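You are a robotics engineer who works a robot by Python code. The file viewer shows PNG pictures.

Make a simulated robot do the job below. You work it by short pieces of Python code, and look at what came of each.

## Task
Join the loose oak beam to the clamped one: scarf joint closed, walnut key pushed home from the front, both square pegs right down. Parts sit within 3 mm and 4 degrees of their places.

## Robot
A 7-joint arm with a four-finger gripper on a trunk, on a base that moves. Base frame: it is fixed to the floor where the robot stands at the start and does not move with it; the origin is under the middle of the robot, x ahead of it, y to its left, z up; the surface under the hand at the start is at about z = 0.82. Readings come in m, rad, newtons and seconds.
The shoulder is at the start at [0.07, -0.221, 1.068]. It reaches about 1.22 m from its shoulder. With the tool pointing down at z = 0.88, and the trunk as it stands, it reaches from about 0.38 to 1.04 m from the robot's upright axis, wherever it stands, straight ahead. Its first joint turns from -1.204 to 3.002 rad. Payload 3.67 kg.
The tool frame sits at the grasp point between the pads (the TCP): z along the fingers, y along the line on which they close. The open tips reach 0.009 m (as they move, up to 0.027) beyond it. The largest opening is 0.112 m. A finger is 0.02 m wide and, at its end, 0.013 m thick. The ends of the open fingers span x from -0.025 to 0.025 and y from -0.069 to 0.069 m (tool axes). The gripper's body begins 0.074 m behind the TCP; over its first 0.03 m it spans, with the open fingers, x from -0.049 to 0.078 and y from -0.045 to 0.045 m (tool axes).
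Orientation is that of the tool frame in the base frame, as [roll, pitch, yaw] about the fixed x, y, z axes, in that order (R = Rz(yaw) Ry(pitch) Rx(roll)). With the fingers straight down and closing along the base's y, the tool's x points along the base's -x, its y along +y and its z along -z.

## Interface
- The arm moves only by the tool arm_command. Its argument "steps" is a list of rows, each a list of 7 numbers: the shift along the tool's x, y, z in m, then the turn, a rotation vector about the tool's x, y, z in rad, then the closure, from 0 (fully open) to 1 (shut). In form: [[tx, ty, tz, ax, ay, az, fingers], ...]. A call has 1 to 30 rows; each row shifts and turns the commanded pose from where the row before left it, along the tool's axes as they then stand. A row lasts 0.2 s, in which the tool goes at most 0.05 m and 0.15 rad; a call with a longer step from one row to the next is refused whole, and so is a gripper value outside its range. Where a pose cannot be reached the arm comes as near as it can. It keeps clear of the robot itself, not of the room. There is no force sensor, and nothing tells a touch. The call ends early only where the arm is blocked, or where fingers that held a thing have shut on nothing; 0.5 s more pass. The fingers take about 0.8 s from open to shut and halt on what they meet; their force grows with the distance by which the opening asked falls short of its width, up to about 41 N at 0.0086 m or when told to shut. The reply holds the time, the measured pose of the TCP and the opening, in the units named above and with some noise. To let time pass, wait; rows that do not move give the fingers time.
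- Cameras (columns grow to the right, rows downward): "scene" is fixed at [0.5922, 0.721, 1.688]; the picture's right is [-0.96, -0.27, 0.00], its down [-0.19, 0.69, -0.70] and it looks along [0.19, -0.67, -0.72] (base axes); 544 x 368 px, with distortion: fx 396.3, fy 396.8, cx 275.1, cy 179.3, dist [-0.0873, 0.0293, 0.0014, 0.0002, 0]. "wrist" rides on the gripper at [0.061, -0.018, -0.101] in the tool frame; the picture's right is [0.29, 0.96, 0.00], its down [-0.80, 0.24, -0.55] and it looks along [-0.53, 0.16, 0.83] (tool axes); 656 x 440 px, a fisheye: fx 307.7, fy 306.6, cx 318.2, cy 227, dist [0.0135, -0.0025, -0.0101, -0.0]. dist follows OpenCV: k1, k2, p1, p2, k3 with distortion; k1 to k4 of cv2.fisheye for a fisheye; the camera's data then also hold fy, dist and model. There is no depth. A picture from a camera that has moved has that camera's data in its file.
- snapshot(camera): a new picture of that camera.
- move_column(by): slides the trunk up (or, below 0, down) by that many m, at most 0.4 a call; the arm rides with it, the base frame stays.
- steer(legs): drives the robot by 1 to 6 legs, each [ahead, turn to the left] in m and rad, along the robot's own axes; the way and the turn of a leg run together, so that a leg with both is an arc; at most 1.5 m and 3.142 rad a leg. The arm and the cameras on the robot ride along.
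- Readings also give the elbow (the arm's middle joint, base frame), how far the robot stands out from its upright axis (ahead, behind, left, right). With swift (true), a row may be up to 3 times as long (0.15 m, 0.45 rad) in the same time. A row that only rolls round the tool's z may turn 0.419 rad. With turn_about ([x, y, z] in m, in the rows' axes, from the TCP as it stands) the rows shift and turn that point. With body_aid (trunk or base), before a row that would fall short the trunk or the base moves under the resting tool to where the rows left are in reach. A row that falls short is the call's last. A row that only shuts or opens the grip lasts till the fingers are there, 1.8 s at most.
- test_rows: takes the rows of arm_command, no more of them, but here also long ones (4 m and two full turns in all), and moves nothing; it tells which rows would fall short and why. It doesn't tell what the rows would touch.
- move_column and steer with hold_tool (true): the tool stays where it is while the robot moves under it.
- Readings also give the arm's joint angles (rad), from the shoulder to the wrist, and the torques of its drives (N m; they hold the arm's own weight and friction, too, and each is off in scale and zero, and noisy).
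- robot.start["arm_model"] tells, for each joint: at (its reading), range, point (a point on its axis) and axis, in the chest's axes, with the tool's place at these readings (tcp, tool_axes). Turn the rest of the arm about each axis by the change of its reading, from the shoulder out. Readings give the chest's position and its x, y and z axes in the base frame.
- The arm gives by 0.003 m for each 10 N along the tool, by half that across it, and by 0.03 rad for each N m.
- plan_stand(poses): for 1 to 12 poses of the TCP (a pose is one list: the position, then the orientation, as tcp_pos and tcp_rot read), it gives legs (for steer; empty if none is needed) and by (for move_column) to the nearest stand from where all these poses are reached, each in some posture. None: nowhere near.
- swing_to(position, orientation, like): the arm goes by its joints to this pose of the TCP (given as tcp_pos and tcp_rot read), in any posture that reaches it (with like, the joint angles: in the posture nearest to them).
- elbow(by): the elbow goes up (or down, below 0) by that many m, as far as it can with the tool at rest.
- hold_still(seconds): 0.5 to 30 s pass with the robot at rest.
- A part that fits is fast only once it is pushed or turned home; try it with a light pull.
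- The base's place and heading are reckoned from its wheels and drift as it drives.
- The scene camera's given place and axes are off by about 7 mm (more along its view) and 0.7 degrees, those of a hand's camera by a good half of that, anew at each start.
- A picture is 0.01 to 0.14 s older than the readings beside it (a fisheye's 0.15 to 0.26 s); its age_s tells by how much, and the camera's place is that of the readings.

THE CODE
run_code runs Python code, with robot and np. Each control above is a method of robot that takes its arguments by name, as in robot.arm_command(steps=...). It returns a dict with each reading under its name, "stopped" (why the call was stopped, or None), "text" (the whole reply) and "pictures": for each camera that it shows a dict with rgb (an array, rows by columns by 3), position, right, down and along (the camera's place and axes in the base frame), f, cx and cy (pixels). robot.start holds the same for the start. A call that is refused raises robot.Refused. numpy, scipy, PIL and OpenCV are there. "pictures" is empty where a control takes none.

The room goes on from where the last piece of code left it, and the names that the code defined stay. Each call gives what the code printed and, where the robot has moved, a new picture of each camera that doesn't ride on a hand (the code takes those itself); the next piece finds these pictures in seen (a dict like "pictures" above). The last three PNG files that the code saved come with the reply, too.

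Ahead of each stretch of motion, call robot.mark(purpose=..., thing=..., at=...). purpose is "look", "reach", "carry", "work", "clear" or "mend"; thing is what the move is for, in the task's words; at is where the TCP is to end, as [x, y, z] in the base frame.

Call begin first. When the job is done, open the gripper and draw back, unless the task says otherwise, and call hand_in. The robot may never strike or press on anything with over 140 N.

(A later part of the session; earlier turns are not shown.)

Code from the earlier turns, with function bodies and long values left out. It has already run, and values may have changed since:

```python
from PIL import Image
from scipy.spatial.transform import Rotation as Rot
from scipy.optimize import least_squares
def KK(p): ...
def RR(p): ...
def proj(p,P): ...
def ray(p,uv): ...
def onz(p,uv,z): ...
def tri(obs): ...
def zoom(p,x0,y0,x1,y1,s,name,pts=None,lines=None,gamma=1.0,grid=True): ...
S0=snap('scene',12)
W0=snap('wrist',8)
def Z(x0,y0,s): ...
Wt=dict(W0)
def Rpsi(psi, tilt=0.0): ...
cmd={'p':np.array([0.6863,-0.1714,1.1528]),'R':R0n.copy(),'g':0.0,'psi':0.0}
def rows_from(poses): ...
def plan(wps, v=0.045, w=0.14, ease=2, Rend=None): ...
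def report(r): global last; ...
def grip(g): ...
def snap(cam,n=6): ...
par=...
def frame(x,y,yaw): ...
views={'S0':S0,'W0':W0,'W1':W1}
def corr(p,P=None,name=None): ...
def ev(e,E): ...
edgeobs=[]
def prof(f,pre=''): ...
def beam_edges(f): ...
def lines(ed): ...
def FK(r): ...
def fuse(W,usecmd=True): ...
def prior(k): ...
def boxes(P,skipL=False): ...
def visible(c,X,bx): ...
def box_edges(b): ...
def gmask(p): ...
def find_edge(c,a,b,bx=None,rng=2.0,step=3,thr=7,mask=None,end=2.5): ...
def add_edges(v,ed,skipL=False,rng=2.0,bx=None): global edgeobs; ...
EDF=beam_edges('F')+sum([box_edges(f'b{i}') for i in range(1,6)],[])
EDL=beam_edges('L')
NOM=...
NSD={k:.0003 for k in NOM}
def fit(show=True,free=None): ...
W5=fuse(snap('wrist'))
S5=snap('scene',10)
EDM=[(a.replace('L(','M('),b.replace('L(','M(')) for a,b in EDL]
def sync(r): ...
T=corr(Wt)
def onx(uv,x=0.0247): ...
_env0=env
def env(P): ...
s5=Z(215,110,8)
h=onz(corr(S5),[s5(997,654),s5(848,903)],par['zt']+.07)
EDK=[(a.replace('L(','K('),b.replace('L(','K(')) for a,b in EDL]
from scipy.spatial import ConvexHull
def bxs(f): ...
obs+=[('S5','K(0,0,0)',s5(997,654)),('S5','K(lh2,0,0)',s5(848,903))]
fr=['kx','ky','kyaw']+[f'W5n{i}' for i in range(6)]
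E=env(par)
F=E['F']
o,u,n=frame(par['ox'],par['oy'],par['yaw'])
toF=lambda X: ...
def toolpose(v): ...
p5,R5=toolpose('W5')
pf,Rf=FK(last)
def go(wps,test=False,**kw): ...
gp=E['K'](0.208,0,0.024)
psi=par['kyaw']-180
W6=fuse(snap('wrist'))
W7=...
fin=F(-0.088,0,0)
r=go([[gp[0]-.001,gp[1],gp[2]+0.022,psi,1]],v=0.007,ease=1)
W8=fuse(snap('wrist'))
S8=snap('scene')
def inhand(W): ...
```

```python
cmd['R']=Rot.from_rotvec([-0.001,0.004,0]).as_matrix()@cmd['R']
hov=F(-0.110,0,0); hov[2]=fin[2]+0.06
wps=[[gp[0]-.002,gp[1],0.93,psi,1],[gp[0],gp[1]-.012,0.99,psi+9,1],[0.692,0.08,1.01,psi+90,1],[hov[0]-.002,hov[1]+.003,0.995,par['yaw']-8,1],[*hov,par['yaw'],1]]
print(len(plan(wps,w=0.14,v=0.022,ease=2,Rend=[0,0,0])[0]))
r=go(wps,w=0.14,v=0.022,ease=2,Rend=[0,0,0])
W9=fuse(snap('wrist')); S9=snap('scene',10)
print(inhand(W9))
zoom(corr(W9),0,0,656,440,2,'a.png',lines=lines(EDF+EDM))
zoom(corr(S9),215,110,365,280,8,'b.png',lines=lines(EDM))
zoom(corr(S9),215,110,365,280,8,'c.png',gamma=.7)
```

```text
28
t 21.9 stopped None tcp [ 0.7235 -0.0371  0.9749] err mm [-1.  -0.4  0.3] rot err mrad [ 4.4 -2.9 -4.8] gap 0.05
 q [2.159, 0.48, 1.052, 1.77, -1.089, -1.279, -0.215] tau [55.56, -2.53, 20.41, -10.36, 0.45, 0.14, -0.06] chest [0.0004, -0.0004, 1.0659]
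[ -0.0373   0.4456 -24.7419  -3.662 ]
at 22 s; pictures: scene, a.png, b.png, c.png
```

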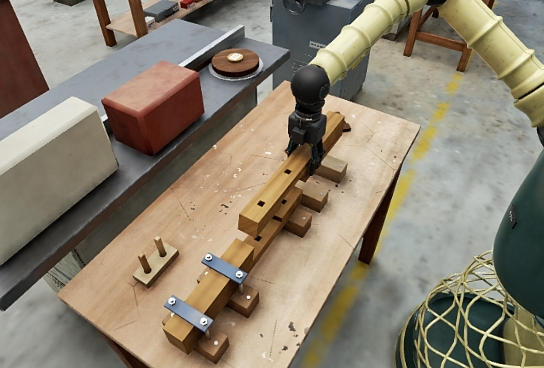

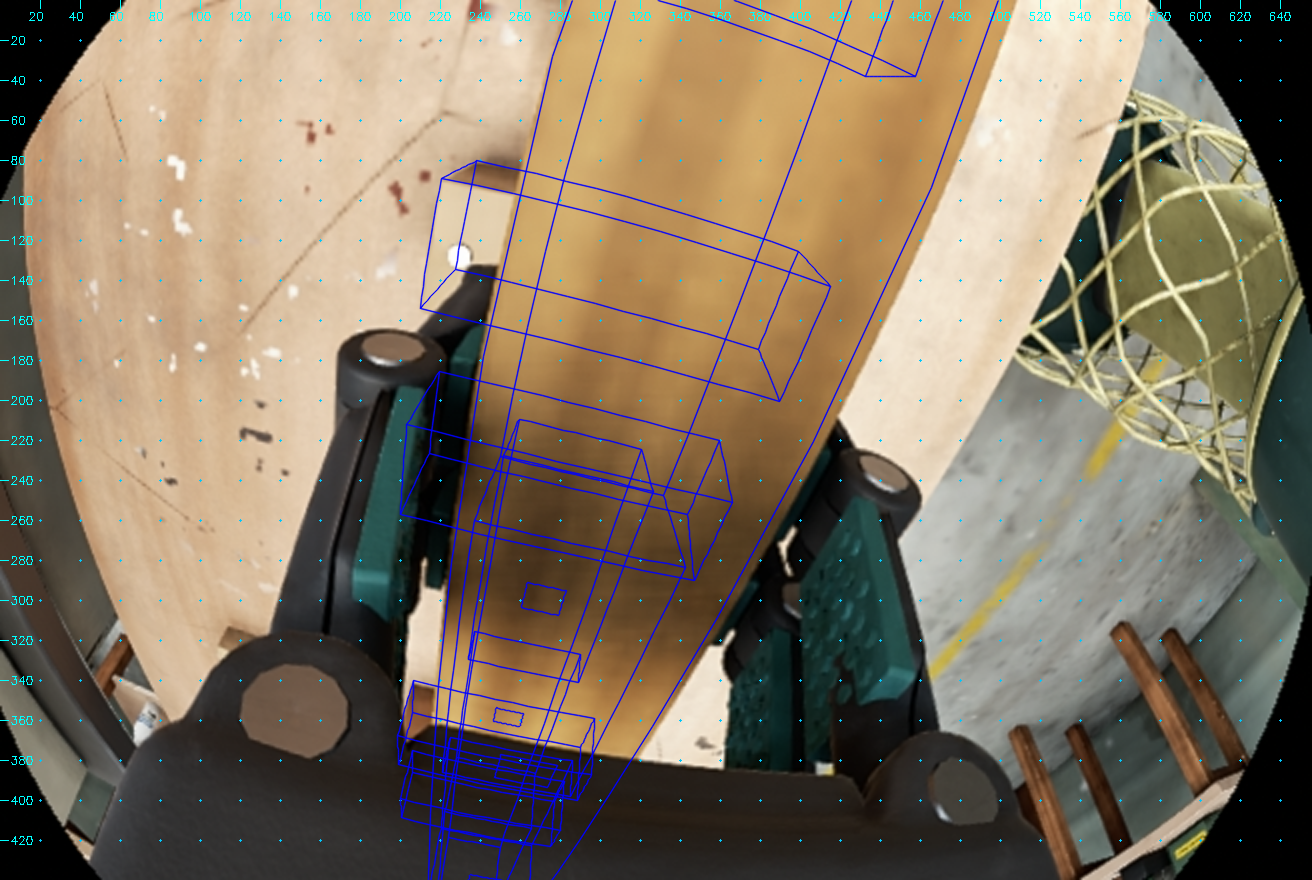

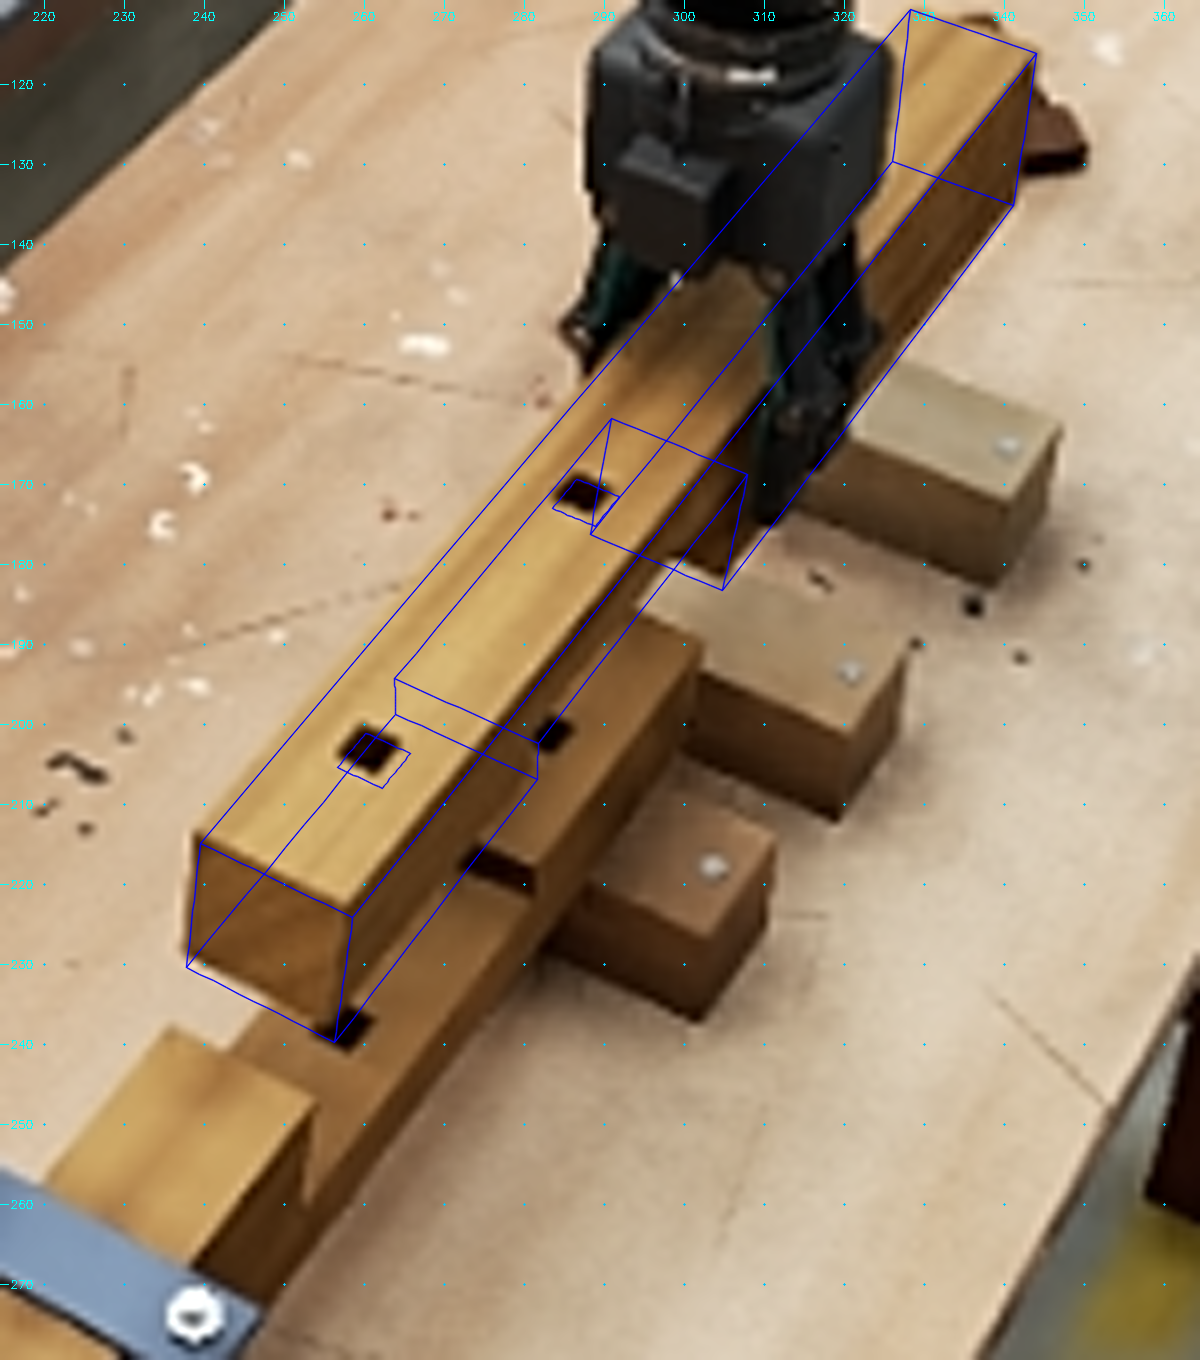

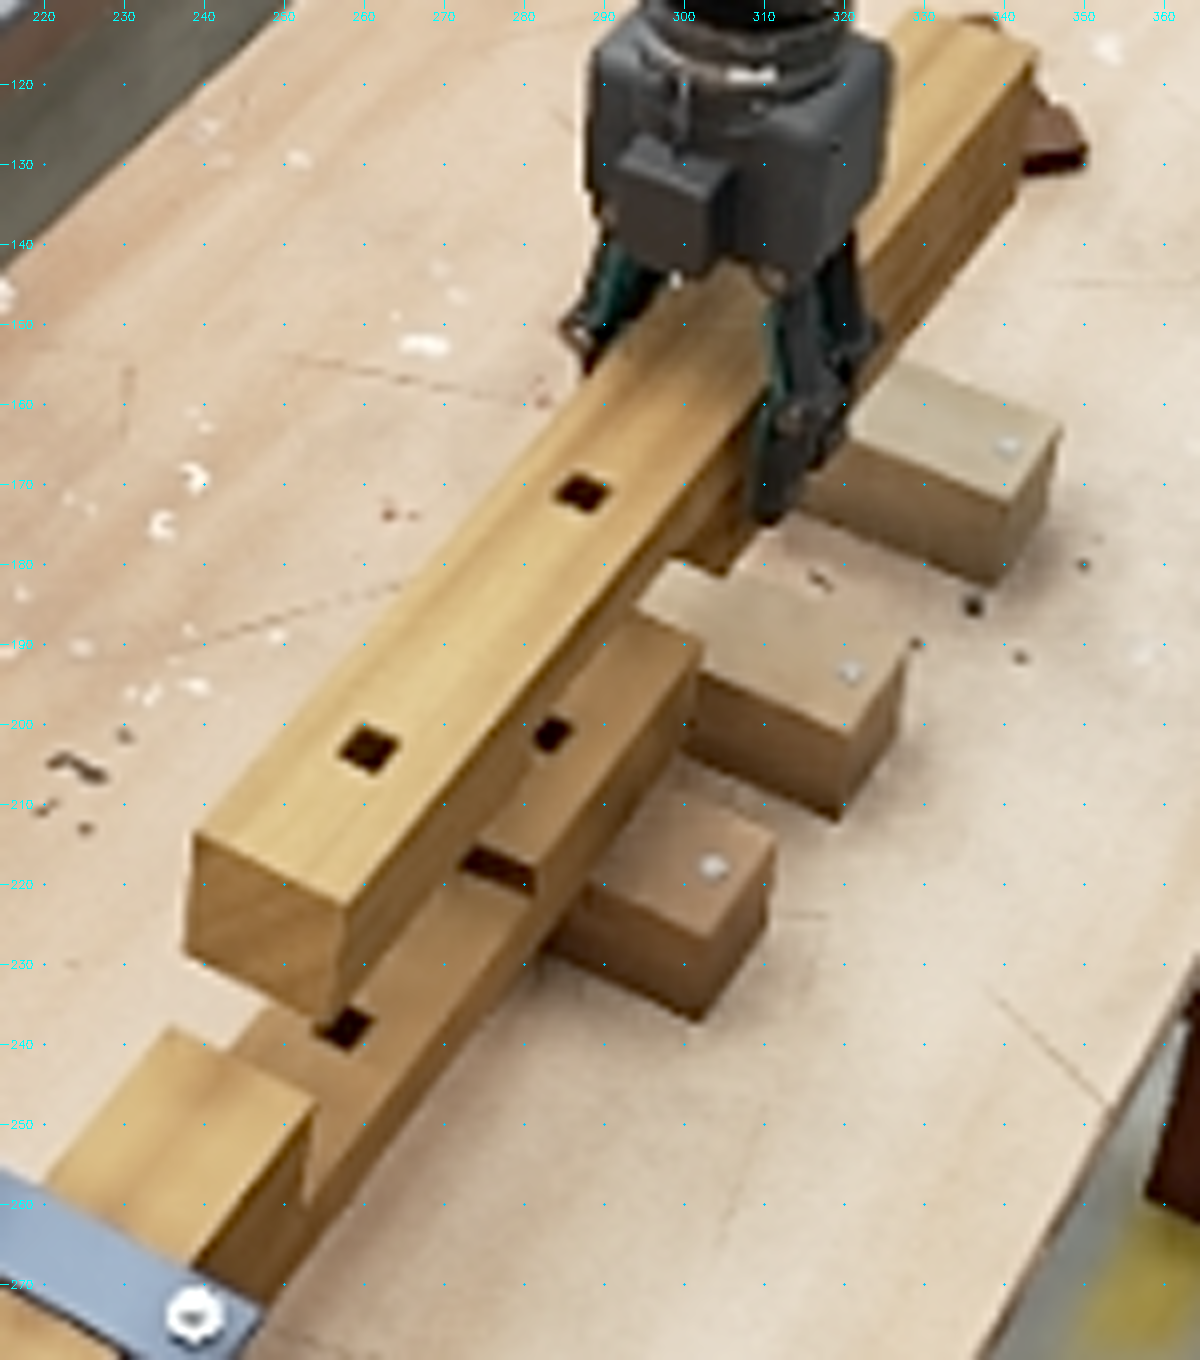

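```python
MK=['ms','mt','mz','mrs','mrt','mrz']
def fitM(vs,pri=None,rng=2.5,its=3,ed=None):
    global edgeobs,obs
    sv,so=edgeobs,obs; edgeobs=[];obs=[]
    for k in MK: NOM.pop(k,None)
    for k,(m,s) in (pri or {}).items(): NOM[k]=m;NSD[k]=s
    fr=list(MK)
    for v,p in vs.items():
        views[v]=p
        if v[0]=='W':
            for i in range(6): par.setdefault(f'{v}n{i}',0.); fr.append(f'{v}n{i}')
    for it in range(its):
        ns=[len(add_edges(v,ed or EDF+EDM,bx=bxs('M'),rng=rng if it<its-1 else 1.5)) for v in vs]
        fit(it==its-1,free=fr)
    print(ns)
    E=env(par); print('holes',toF([E['M'](0,0,0),E['M'](.12,0,0),E['M'](.4,0,0)])*1e3)
    edgeobs,obs=sv,so
par.update(mz=.060,mrt=0.008,mrz=-.005)
fitM({'S9':S9,'W9':W9})
p,R=toolpose('W9');print(toF(p),Rot.from_matrix(R@cmd['R'].T).as_rotvec()*1e3)
p,R=FK(last);print(toF(p),Rot.from_matrix(R@cmd['R'].T).as_rotvec()*1e3, toF(cmd['p']))
zoom(corr(S9),215,110,365,280,8,'b.png',lines=lines(EDM))
```

```text
rms 0.48087274897854626 ms=-23.91(0.42), mt=0.95(0.25), mz=60.33(0.46), mrs=2.21(6.74), mrt=-3.08(1.98), mrz=-8.84(0.99), W9n0=-0.83(0.31), W9n1=-0.32(0.41), W9n2=0.72(0.38), W9n3=2.01(1.22), W9n4=0.19(1.13), W9n5=4.49(1.31)
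[334, 209]
holes [[  96.0777    2.7887  129.8088]
 [ -23.917     1.7284  130.1798]
 [-303.9048   -0.7456  131.0453]]
[[-0.1109  0.0008  0.1055]] [ 1.0487  0.7224 -7.6644]
[[-0.111  -0.0002  0.1054]] [ 3.64   -2.0464 -4.8916] [[-0.11    0.      0.1067]]
at 22 s; pictures: b.png
```

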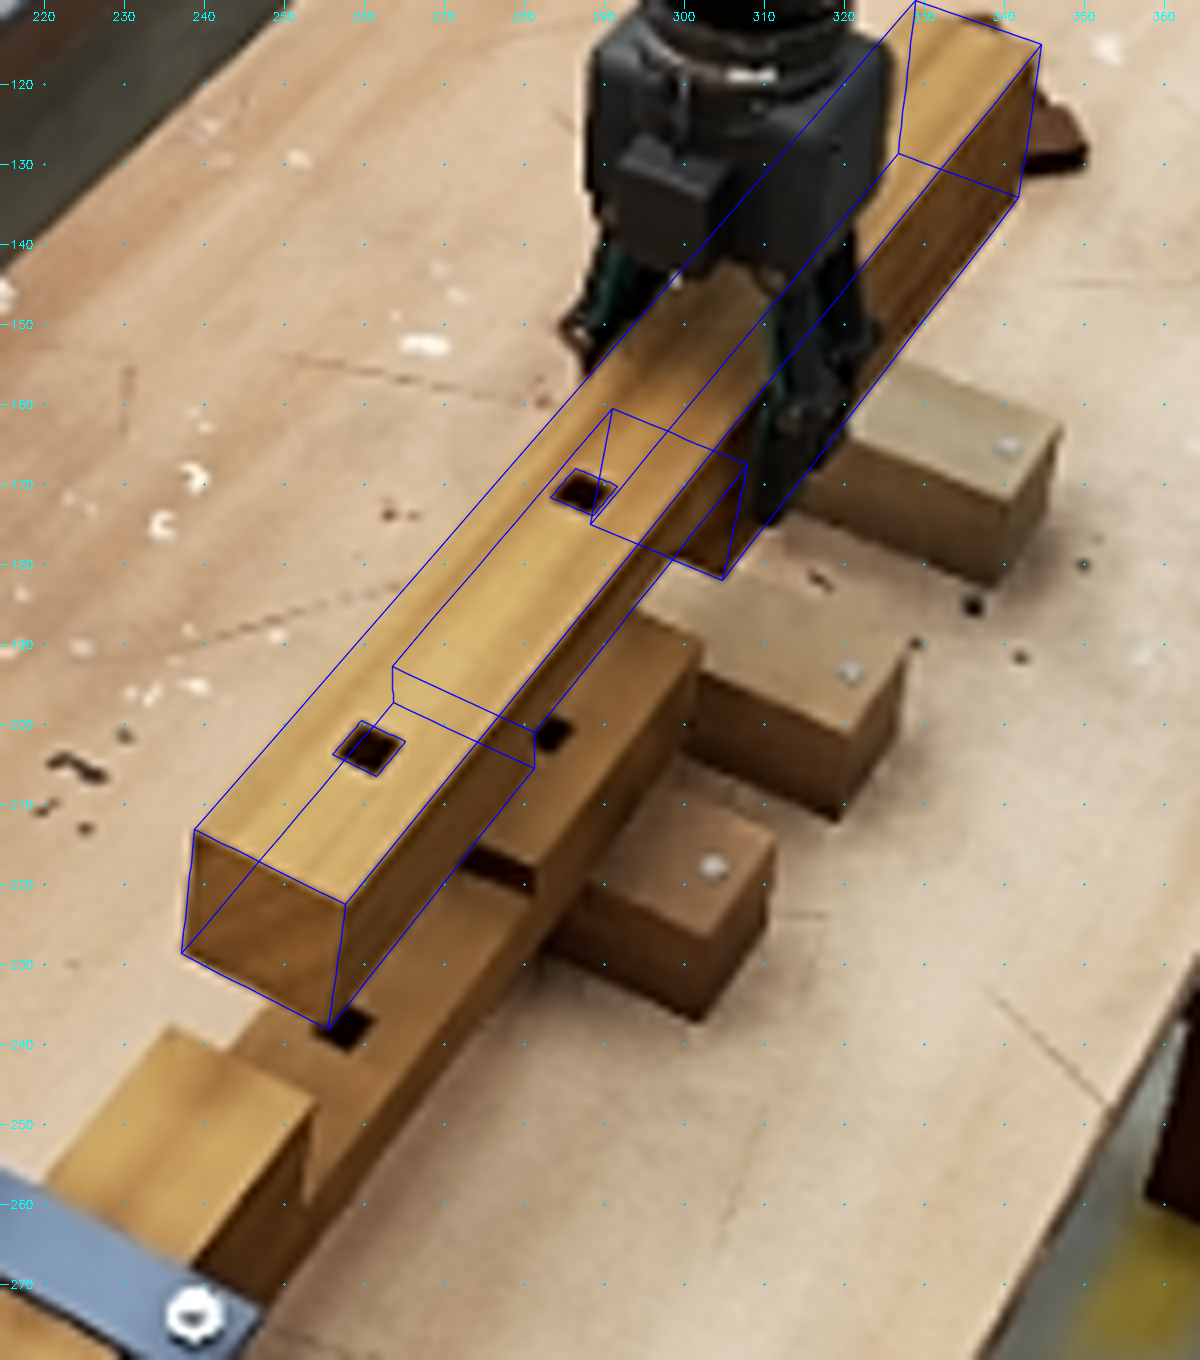

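```python
ez=np.array([0,0,1.])
base=cmd['p']-u*(-0.0237)-n*0.0005-ez*0.060
ps=par['yaw']+0.38
Pm=lambda s,z,t=0:list(base+u*s+n*t+ez*z)
r=go([Pm(-.019,.040)+[ps,1],Pm(-.013,.018)+[ps,1],Pm(-.008,.003)+[ps,1]],v=0.012,ease=1)
W10=fuse(snap('wrist')); S10=snap('scene',12)
par.update(ms=-.008,mz=.003,mt=0,mrz=0)
fitM({'S10':S10,'W10':W10},pri={'mrs':(0,.005),'mrt':(0,.004)})
p,R=toolpose('W10');print(toF(p),Rot.from_matrix(R@cmd['R'].T).as_rotvec()*1e3)
p,R=FK(last);print(toF(p),Rot.from_matrix(R@cmd['R'].T).as_rotvec()*1e3, toF(cmd['p']))
print(inhand(W10))
zoom(corr(W10,par,'W10'),0,0,656,440,2,'a.png',lines=lines(EDF+EDM))
zoom(corr(S10),215,120,365,280,8,'b.png',lines=lines(EDM))
zoom(corr(S10),225,170,325,275,12,'c.png',gamma=.6)
```

```text
t 24.3 stopped None tcp [ 0.7276 -0.0222  0.9189] err mm [-0.6 -0.8  1.3] rot err mrad [ 1.3 -3.   2.5] gap 0.05
 q [2.1, 0.442, 1.021, 1.77, -1.138, -1.21, -0.194] tau [56.5, -0.7, 20.42, -9.29, 0.55, 0.09, -0.11] chest [0.0006, -0.0005, 1.0679]
rms 0.6988901235175219 ms=-7.12(0.34), mt=0.33(0.17), mz=4.04(0.19), mrs=4.99(5.20), mrt=-1.86(1.48), mrz=9.59(0.96), W10n0=-0.82(0.28), W10n1=-0.45(0.23), W10n2=0.96(0.16), W10n3=5.49(1.36), W10n4=0.76(1.28), W10n5=-5.46(1.22)
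[266, 213]
holes [[ 112.8738   -1.6635   73.7844]
 [  -7.1205   -0.5117   74.0046]
 [-287.1071    2.1759   74.5185]]
[[-0.0945  0.0002  0.049 ]] [-4.9227 -3.345   6.2607]
[[-0.0953 -0.0002  0.0513]] [ 0.367  -1.9774  0.6728] [[-0.0943 -0.0005  0.0497]]
[ -0.0167   0.5512 -24.7509  -3.5795]
at 24 s; pictures: scene, a.png, b.png, c.png
```

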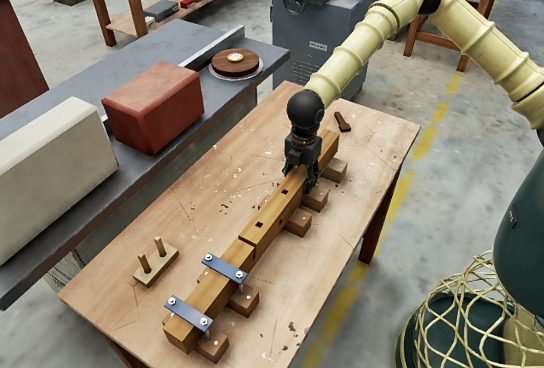

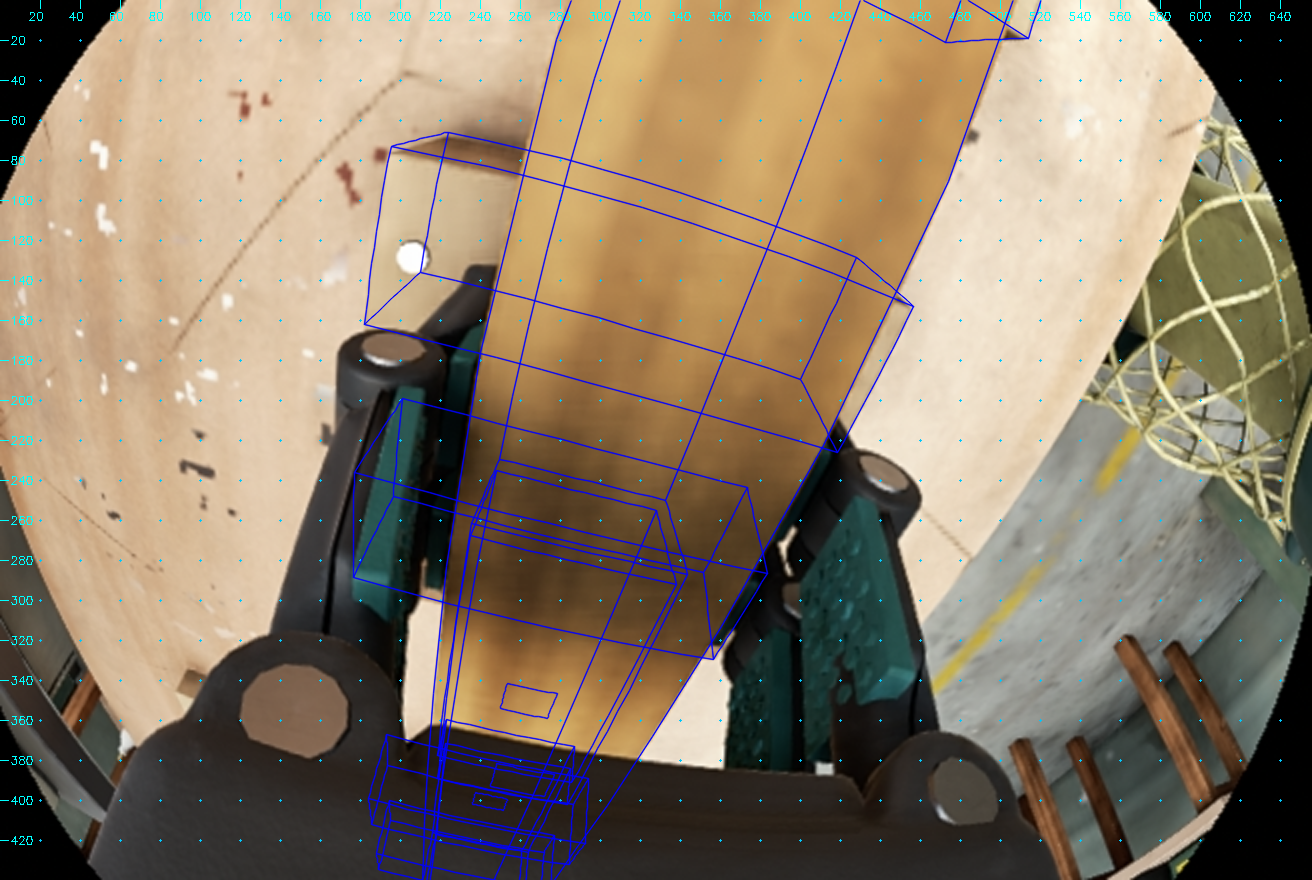

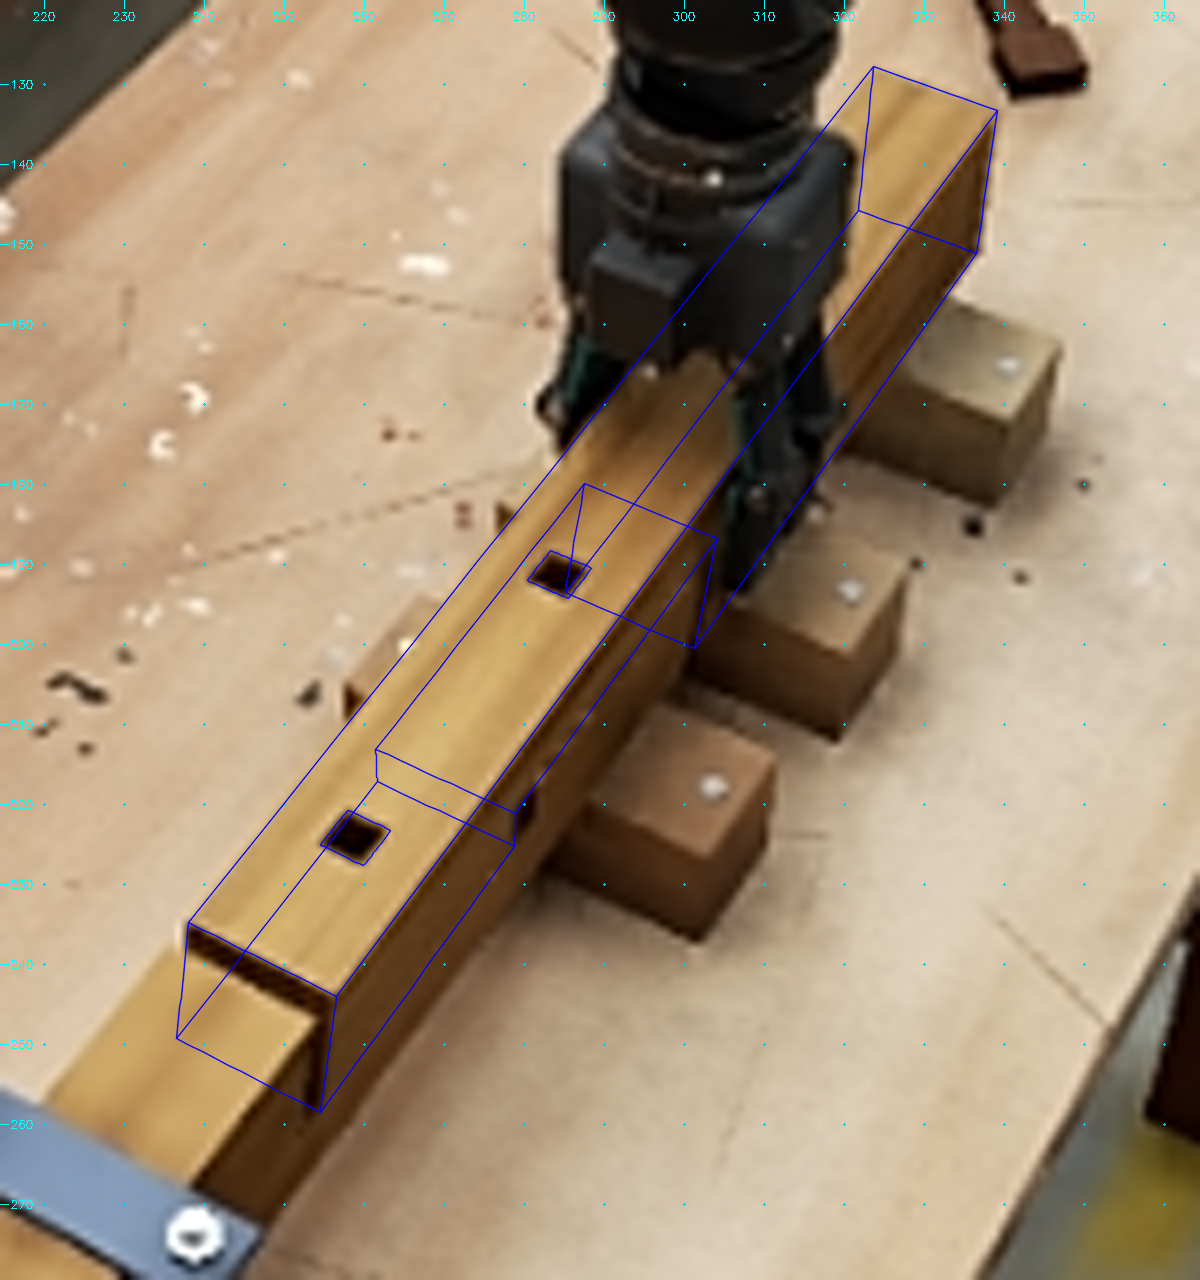

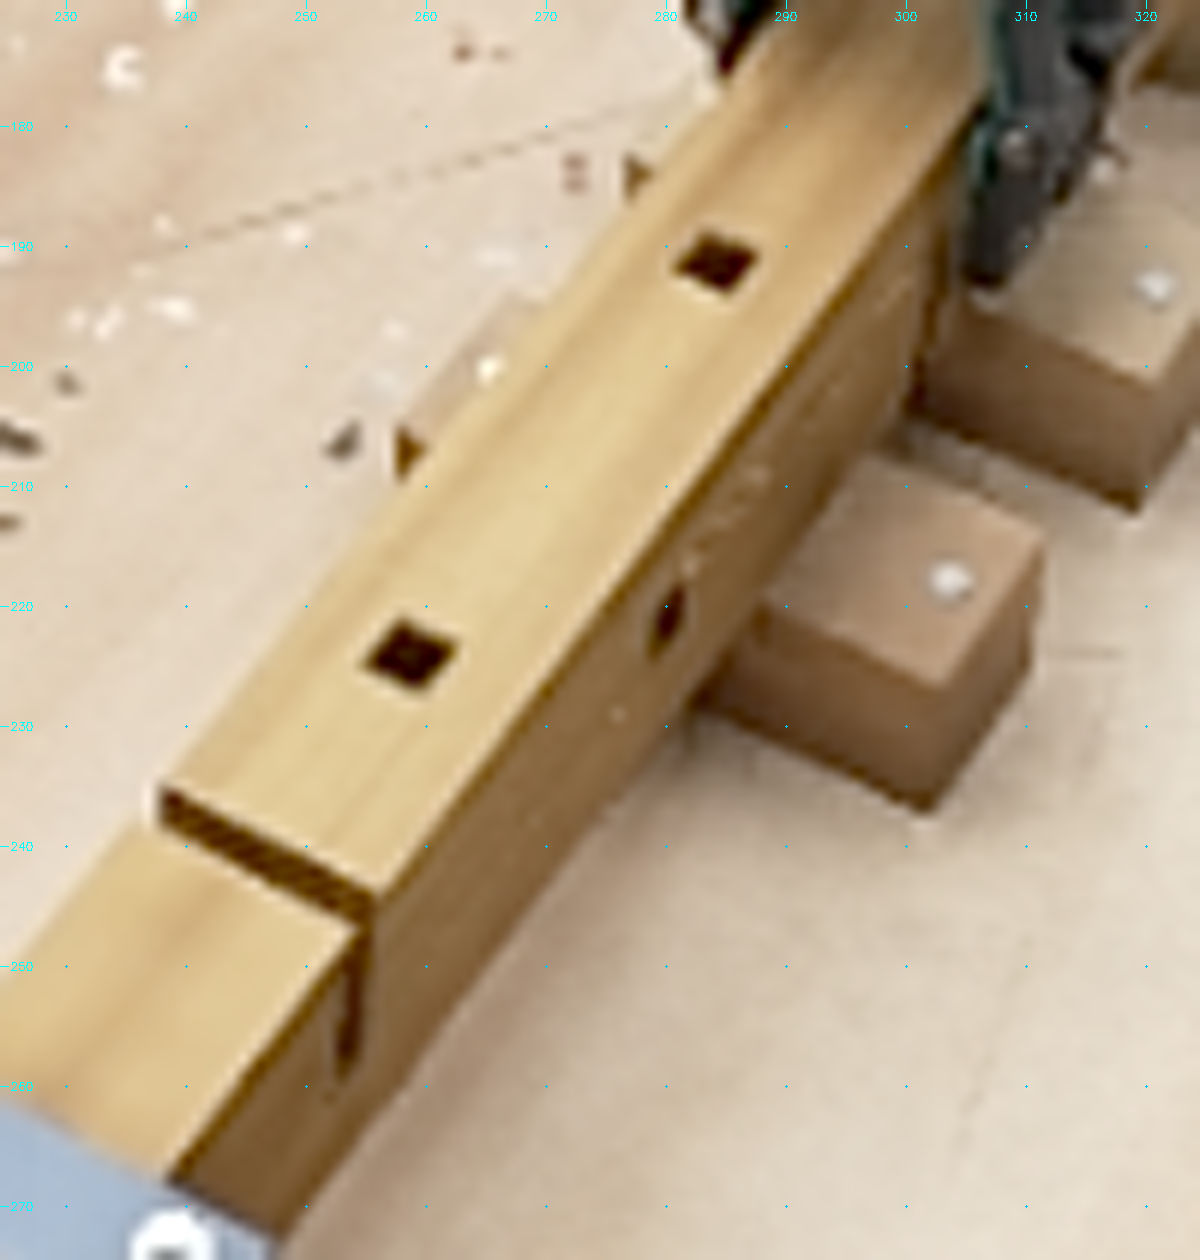

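```python
ps=par['yaw']+0.38-0.33
robot.mark(purpose='work',thing='loose oak beam',at=Pm(.002,-.002))
r=go([Pm(-.005,-.0005)+[ps,1],Pm(.002,-.002)+[ps,1]],v=0.004,ease=0)
W11=fuse(snap('wrist')); S11=snap('scene',12)
par.update(ms=-.0005,mz=.0,mt=0,mrz=0,mrs=0,mrt=0)
fitM({'S11':S11},pri={'mrs':(0,.001),'mrt':(0,.001),'mz':(0,.0003)})
fitM({'S11':S11,'W11':W11},pri={'mrs':(0,.003),'mrt':(0,.003)})
p,R=toolpose('W11');print(toF(p),Rot.from_matrix(R@cmd['R'].T).as_rotvec()*1e3)
p,R=FK(last);print(toF(p),Rot.from_matrix(R@cmd['R'].T).as_rotvec()*1e3, toF(cmd['p']))
print(inhand(W11))
zoom(corr(W11,par,'W11'),0,0,656,440,2,'a.png',lines=lines(EDF+EDM))
zoom(corr(S11),215,120,365,280,8,'b.png',lines=lines(EDM))
zoom(corr(S11),225,170,325,275,12,'c.png',gamma=.6)
```

```text
t 25.1 stopped None tcp [ 0.7288 -0.0141  0.9139] err mm [-2.  -2.3  1.3] rot err mrad [ 0.5 -5.9  3.3] gap 0.05
 q [2.094, 0.424, 1.018, 1.761, -1.14, -1.201, -0.183] tau [54.09, -6.11, 19.48, -8.68, 0.97, 1.19, -0.18] chest [0.0001, -0.001, 1.068]
rms 0.3119224674959476 ms=-0.43(0.45), mt=-0.27(0.26), mz=0.02(0.30), mrs=0.06(1.00), mrt=-0.17(0.93), mrz=3.50(1.30)
[251]
holes [[ 119.5676   -0.9957   70.1081]
 [  -0.4316   -0.5759   70.1287]
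 [-280.4299    0.4035   70.1767]]
rms 0.5280556423235828 ms=0.25(0.41), mt=-0.46(0.13), mz=0.90(0.17), mrs=0.51(2.86), mrt=-1.32(1.54), mrz=2.74(1.01), W11n0=-0.17(0.23), W11n1=0.48(0.21), W11n2=0.05(0.14), W11n3=-1.05(1.11), W11n4=0.48(1.20), W11n5=-0.79(1.09)
[252, 204]
holes [[ 120.2468   -1.0259   70.7544]
 [   0.2473   -0.6973   70.9122]
 [-279.7514    0.0695   71.2804]]
[[-0.0859 -0.0005  0.0461]] [ 0.5933 -3.2318  2.3276]
[[-0.0878 -0.0008  0.0465]] [-1.0943 -5.1138  2.1532] [[-0.0843 -0.0005  0.0447]]
[ -0.024    0.7502 -24.7737  -2.0227]
at 25 s; pictures: scene, a.png, b.png, c.png
```

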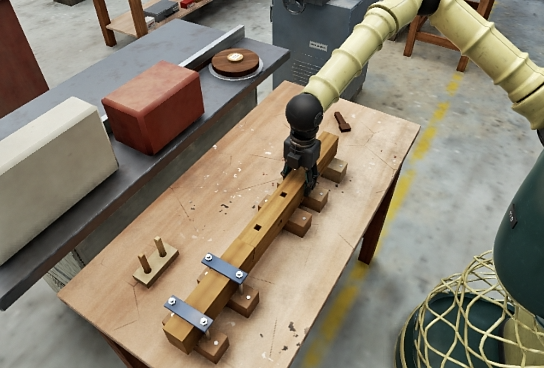

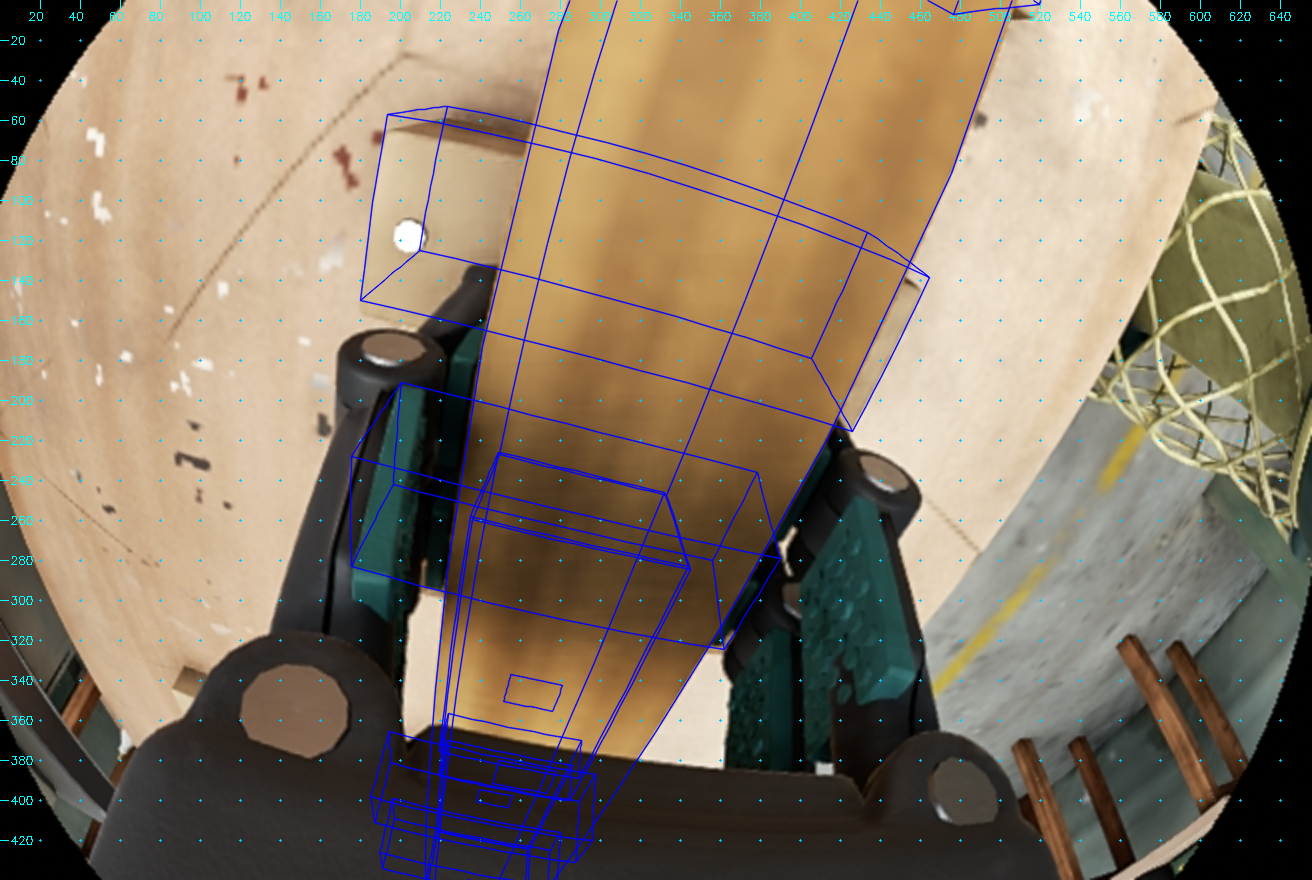

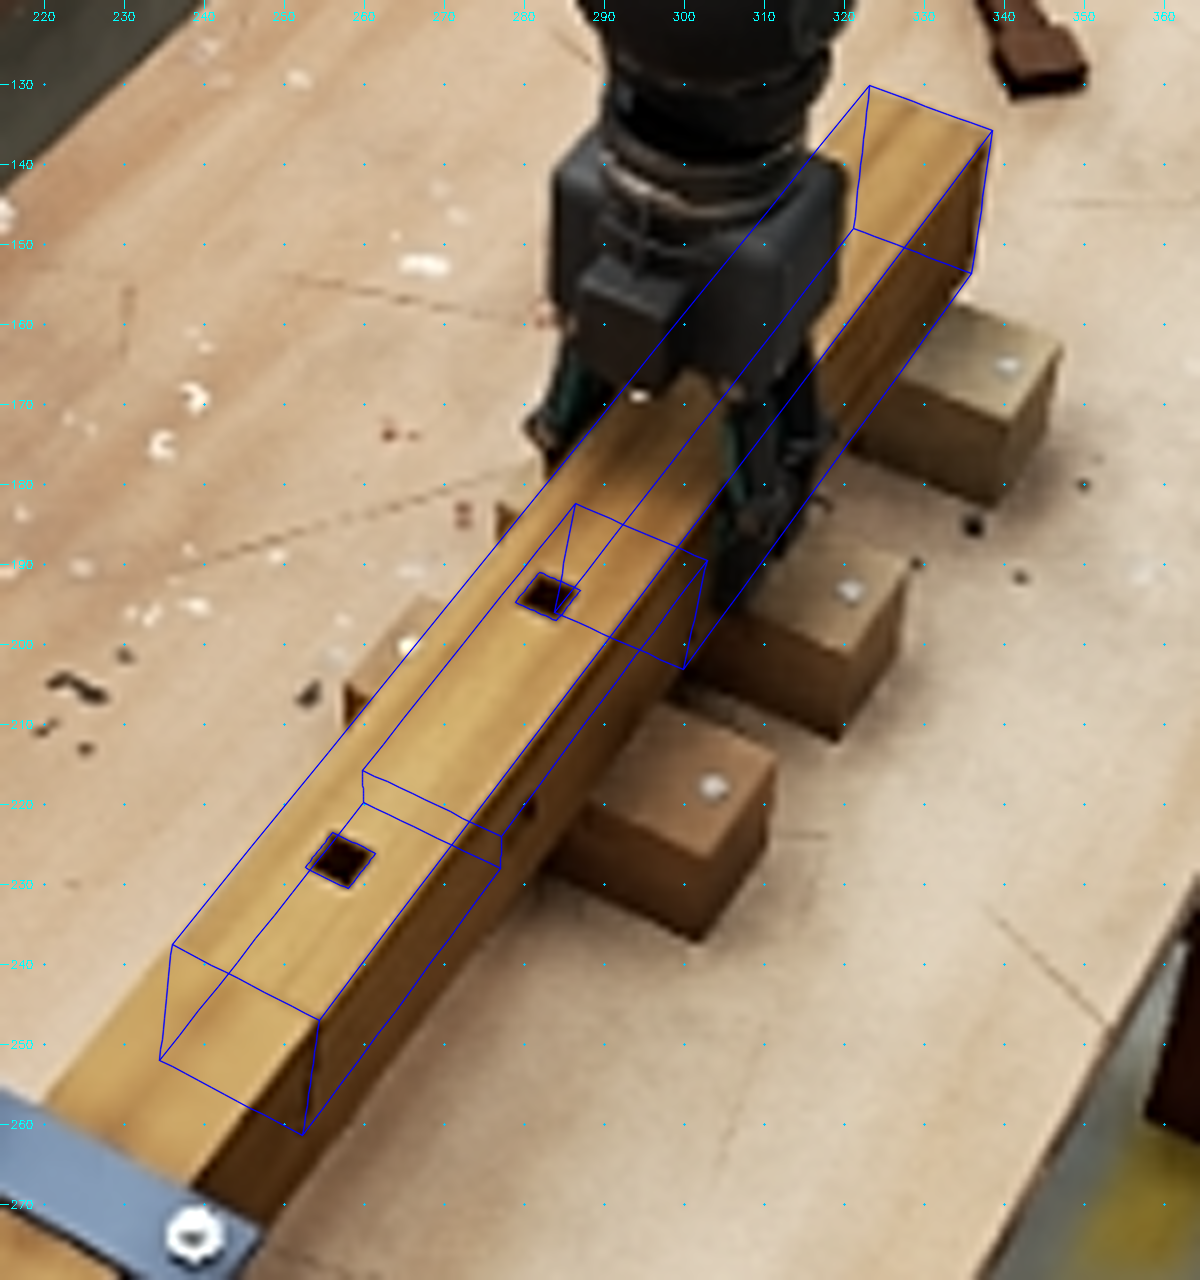

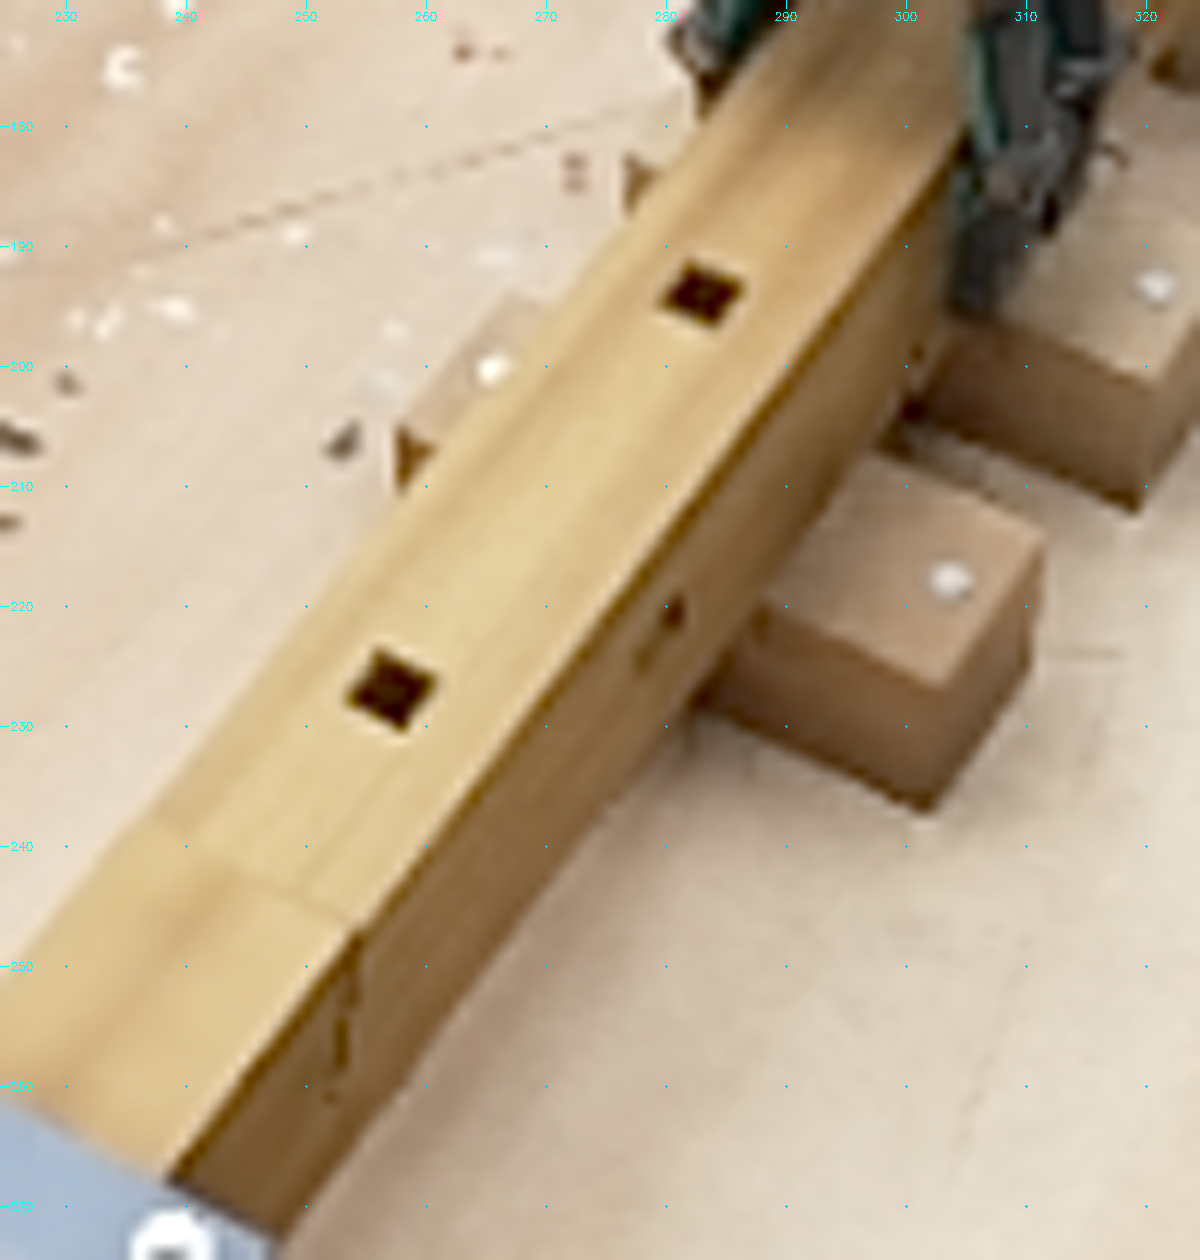

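```python
zk=Z(110,15,12); zs=Z(320,100,20); cW0=corr(W0,par,'W0'); cS=corr(S0)
for nme,a_,b_ in[('head rear R top',zs(615,568),zk(812,175)),('head rear L top',zs(432,595),zk(885,425)),('head rear L bot',zs(428,648),zk(925,418)),('head rear R bot',zs(608,620),zk(853,174))]:
    print(nme,tri([(cS,a_),(cW0,b_)]))
kp=onz(cW0,[zk(140,570),zk(175,678),zk(605,315),zk(650,478),zk(597,265),zk(665,512),zk(812,175),zk(885,425)],0.833);print(kp)
ksh=kp[4:6].mean(0);ktip=kp[:2].mean(0);krear=kp[6:].mean(0);kd=(ktip-krear)/np.linalg.norm(ktip-krear);kpsi=np.degrees(np.arctan2(kd[1],kd[0]))
print(ksh,kpsi,[np.linalg.norm(kp[i]-kp[i+1]) for i in(0,2,4,6)],np.linalg.norm(ktip-ksh),np.linalg.norm(krear-ksh))
kg=ksh-kd*.027;kg[2]=.8475
c0=cmd['p']
wps=[[c0[0],c0[1],.975,cmd['psi'],.35],[c0[0]-.01,c0[1]-.04,1.0,cmd['psi']-15,.35],[.66,-.28,.99,kpsi+25,.4],[kg[0],kg[1],.93,kpsi+4,.45],[kg[0],kg[1],.885,kpsi,.45]]
print(toF(kg)); go(wps,test=True)
```

```text
head rear R top (array([ 0.6319, -0.3783,  0.8326]), [array([0.1, 0. ]), array([-0. ,  0.2])])
head rear L top (array([ 0.6606, -0.3633,  0.8318]), [array([0.2, 0.1]), array([-0.1,  0.5])])
head rear L bot (array([ 0.6601, -0.363 ,  0.8206]), [array([0.2, 0. ]), array([-0.1,  0.4])])
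head rear R bot (array([ 0.6315, -0.3781,  0.8216]), [array([0.1, 0. ]), array([-0. ,  0.2])])
[[ 0.6877 -0.4635  0.833 ]
 [ 0.701  -0.4562  0.833 ]
 [ 0.6507 -0.4016  0.833 ]
 [ 0.6697 -0.3919  0.833 ]
 [ 0.6448 -0.4039  0.833 ]
 [ 0.6735 -0.3891  0.833 ]
 [ 0.6315 -0.3781  0.833 ]
 [ 0.6598 -0.3627  0.833 ]]
[ 0.6592 -0.3965  0.833 ] -61.431967750390214 [np.float64(0.015232564013990611), np.float64(0.02130417506302341), np.float64(0.032285696157704526), np.float64(0.03222004017487767)] 0.07244085193752006 0.029401505054274607
[[-0.4548  0.0141 -0.0204]]
21 every row is in reach
at 25 s; pictures: scene
```

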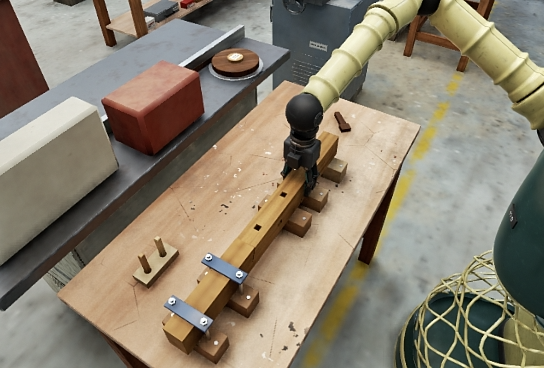

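```python
robot.mark(purpose='clear',thing='loose oak beam',at=[c0[0],c0[1],.98])
r=grip(0.3)
robot.mark(purpose='reach',thing='walnut key',at=kg.tolist())
wps=[[c0[0],c0[1],.98,cmd['psi'],.3],[c0[0]-.01,c0[1]-.04,1.005,cmd['psi']-15,.3],[.66,-.28,.995,kpsi+25,.4],[kg[0],kg[1],.93,kpsi+4,.42],[kg[0],kg[1],.88,kpsi,.42]]
r=go(wps)
W12=fuse(snap('wrist')); S12=snap('scene',12)
fitM({'S12':S12},pri={'mrs':(0,.001),'mrt':(0,.001),'mz':(0,.0003)})
zoom(corr(W12),160,80,480,330,4,'a.png',pts=kp,gamma=.7)
zoom(corr(S12),215,120,365,280,8,'b.png',gamma=.7)
```

```text
t 26.5 stopped None tcp [ 0.7298 -0.0132  0.9116] err mm [-1.  -1.4 -1. ] rot err mrad [-1.5 -5.4  3.3] gap 0.0788
 q [2.094, 0.421, 1.016, 1.758, -1.138, -1.199, -0.183] tau [50.96, -2.51, 16.66, -8.22, 0.57, 0.15, -0.24] chest [0.0003, -0.0004, 1.0679]
t 31.9 stopped None tcp [ 0.6493 -0.3719  0.8793] err mm [ 3.   0.9 -0.7] rot err mrad [ 1.2 -0.   6.6] gap 0.0646
 q [2.531, 0.86, 0.368, 2.011, -1.15, -1.037, 1.738] tau [35.52, -21.1, 14.59, -6.89, 0.6, 0.01, -0.13] chest [0.0014, -0.0006, 1.0669]
rms 0.2881124793741747 ms=-0.38(0.48), mt=-0.42(0.24), mz=0.04(0.30), mrs=0.05(1.00), mrt=-0.29(0.97), mrz=-0.75(1.37)
[284]
holes [[ 119.6162   -0.2638   70.1073]
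 [  -0.3837   -0.3533   70.1415]
 [-280.3837   -0.5622   70.2213]]
at 32 s; pictures: scene, a.png, b.png
```

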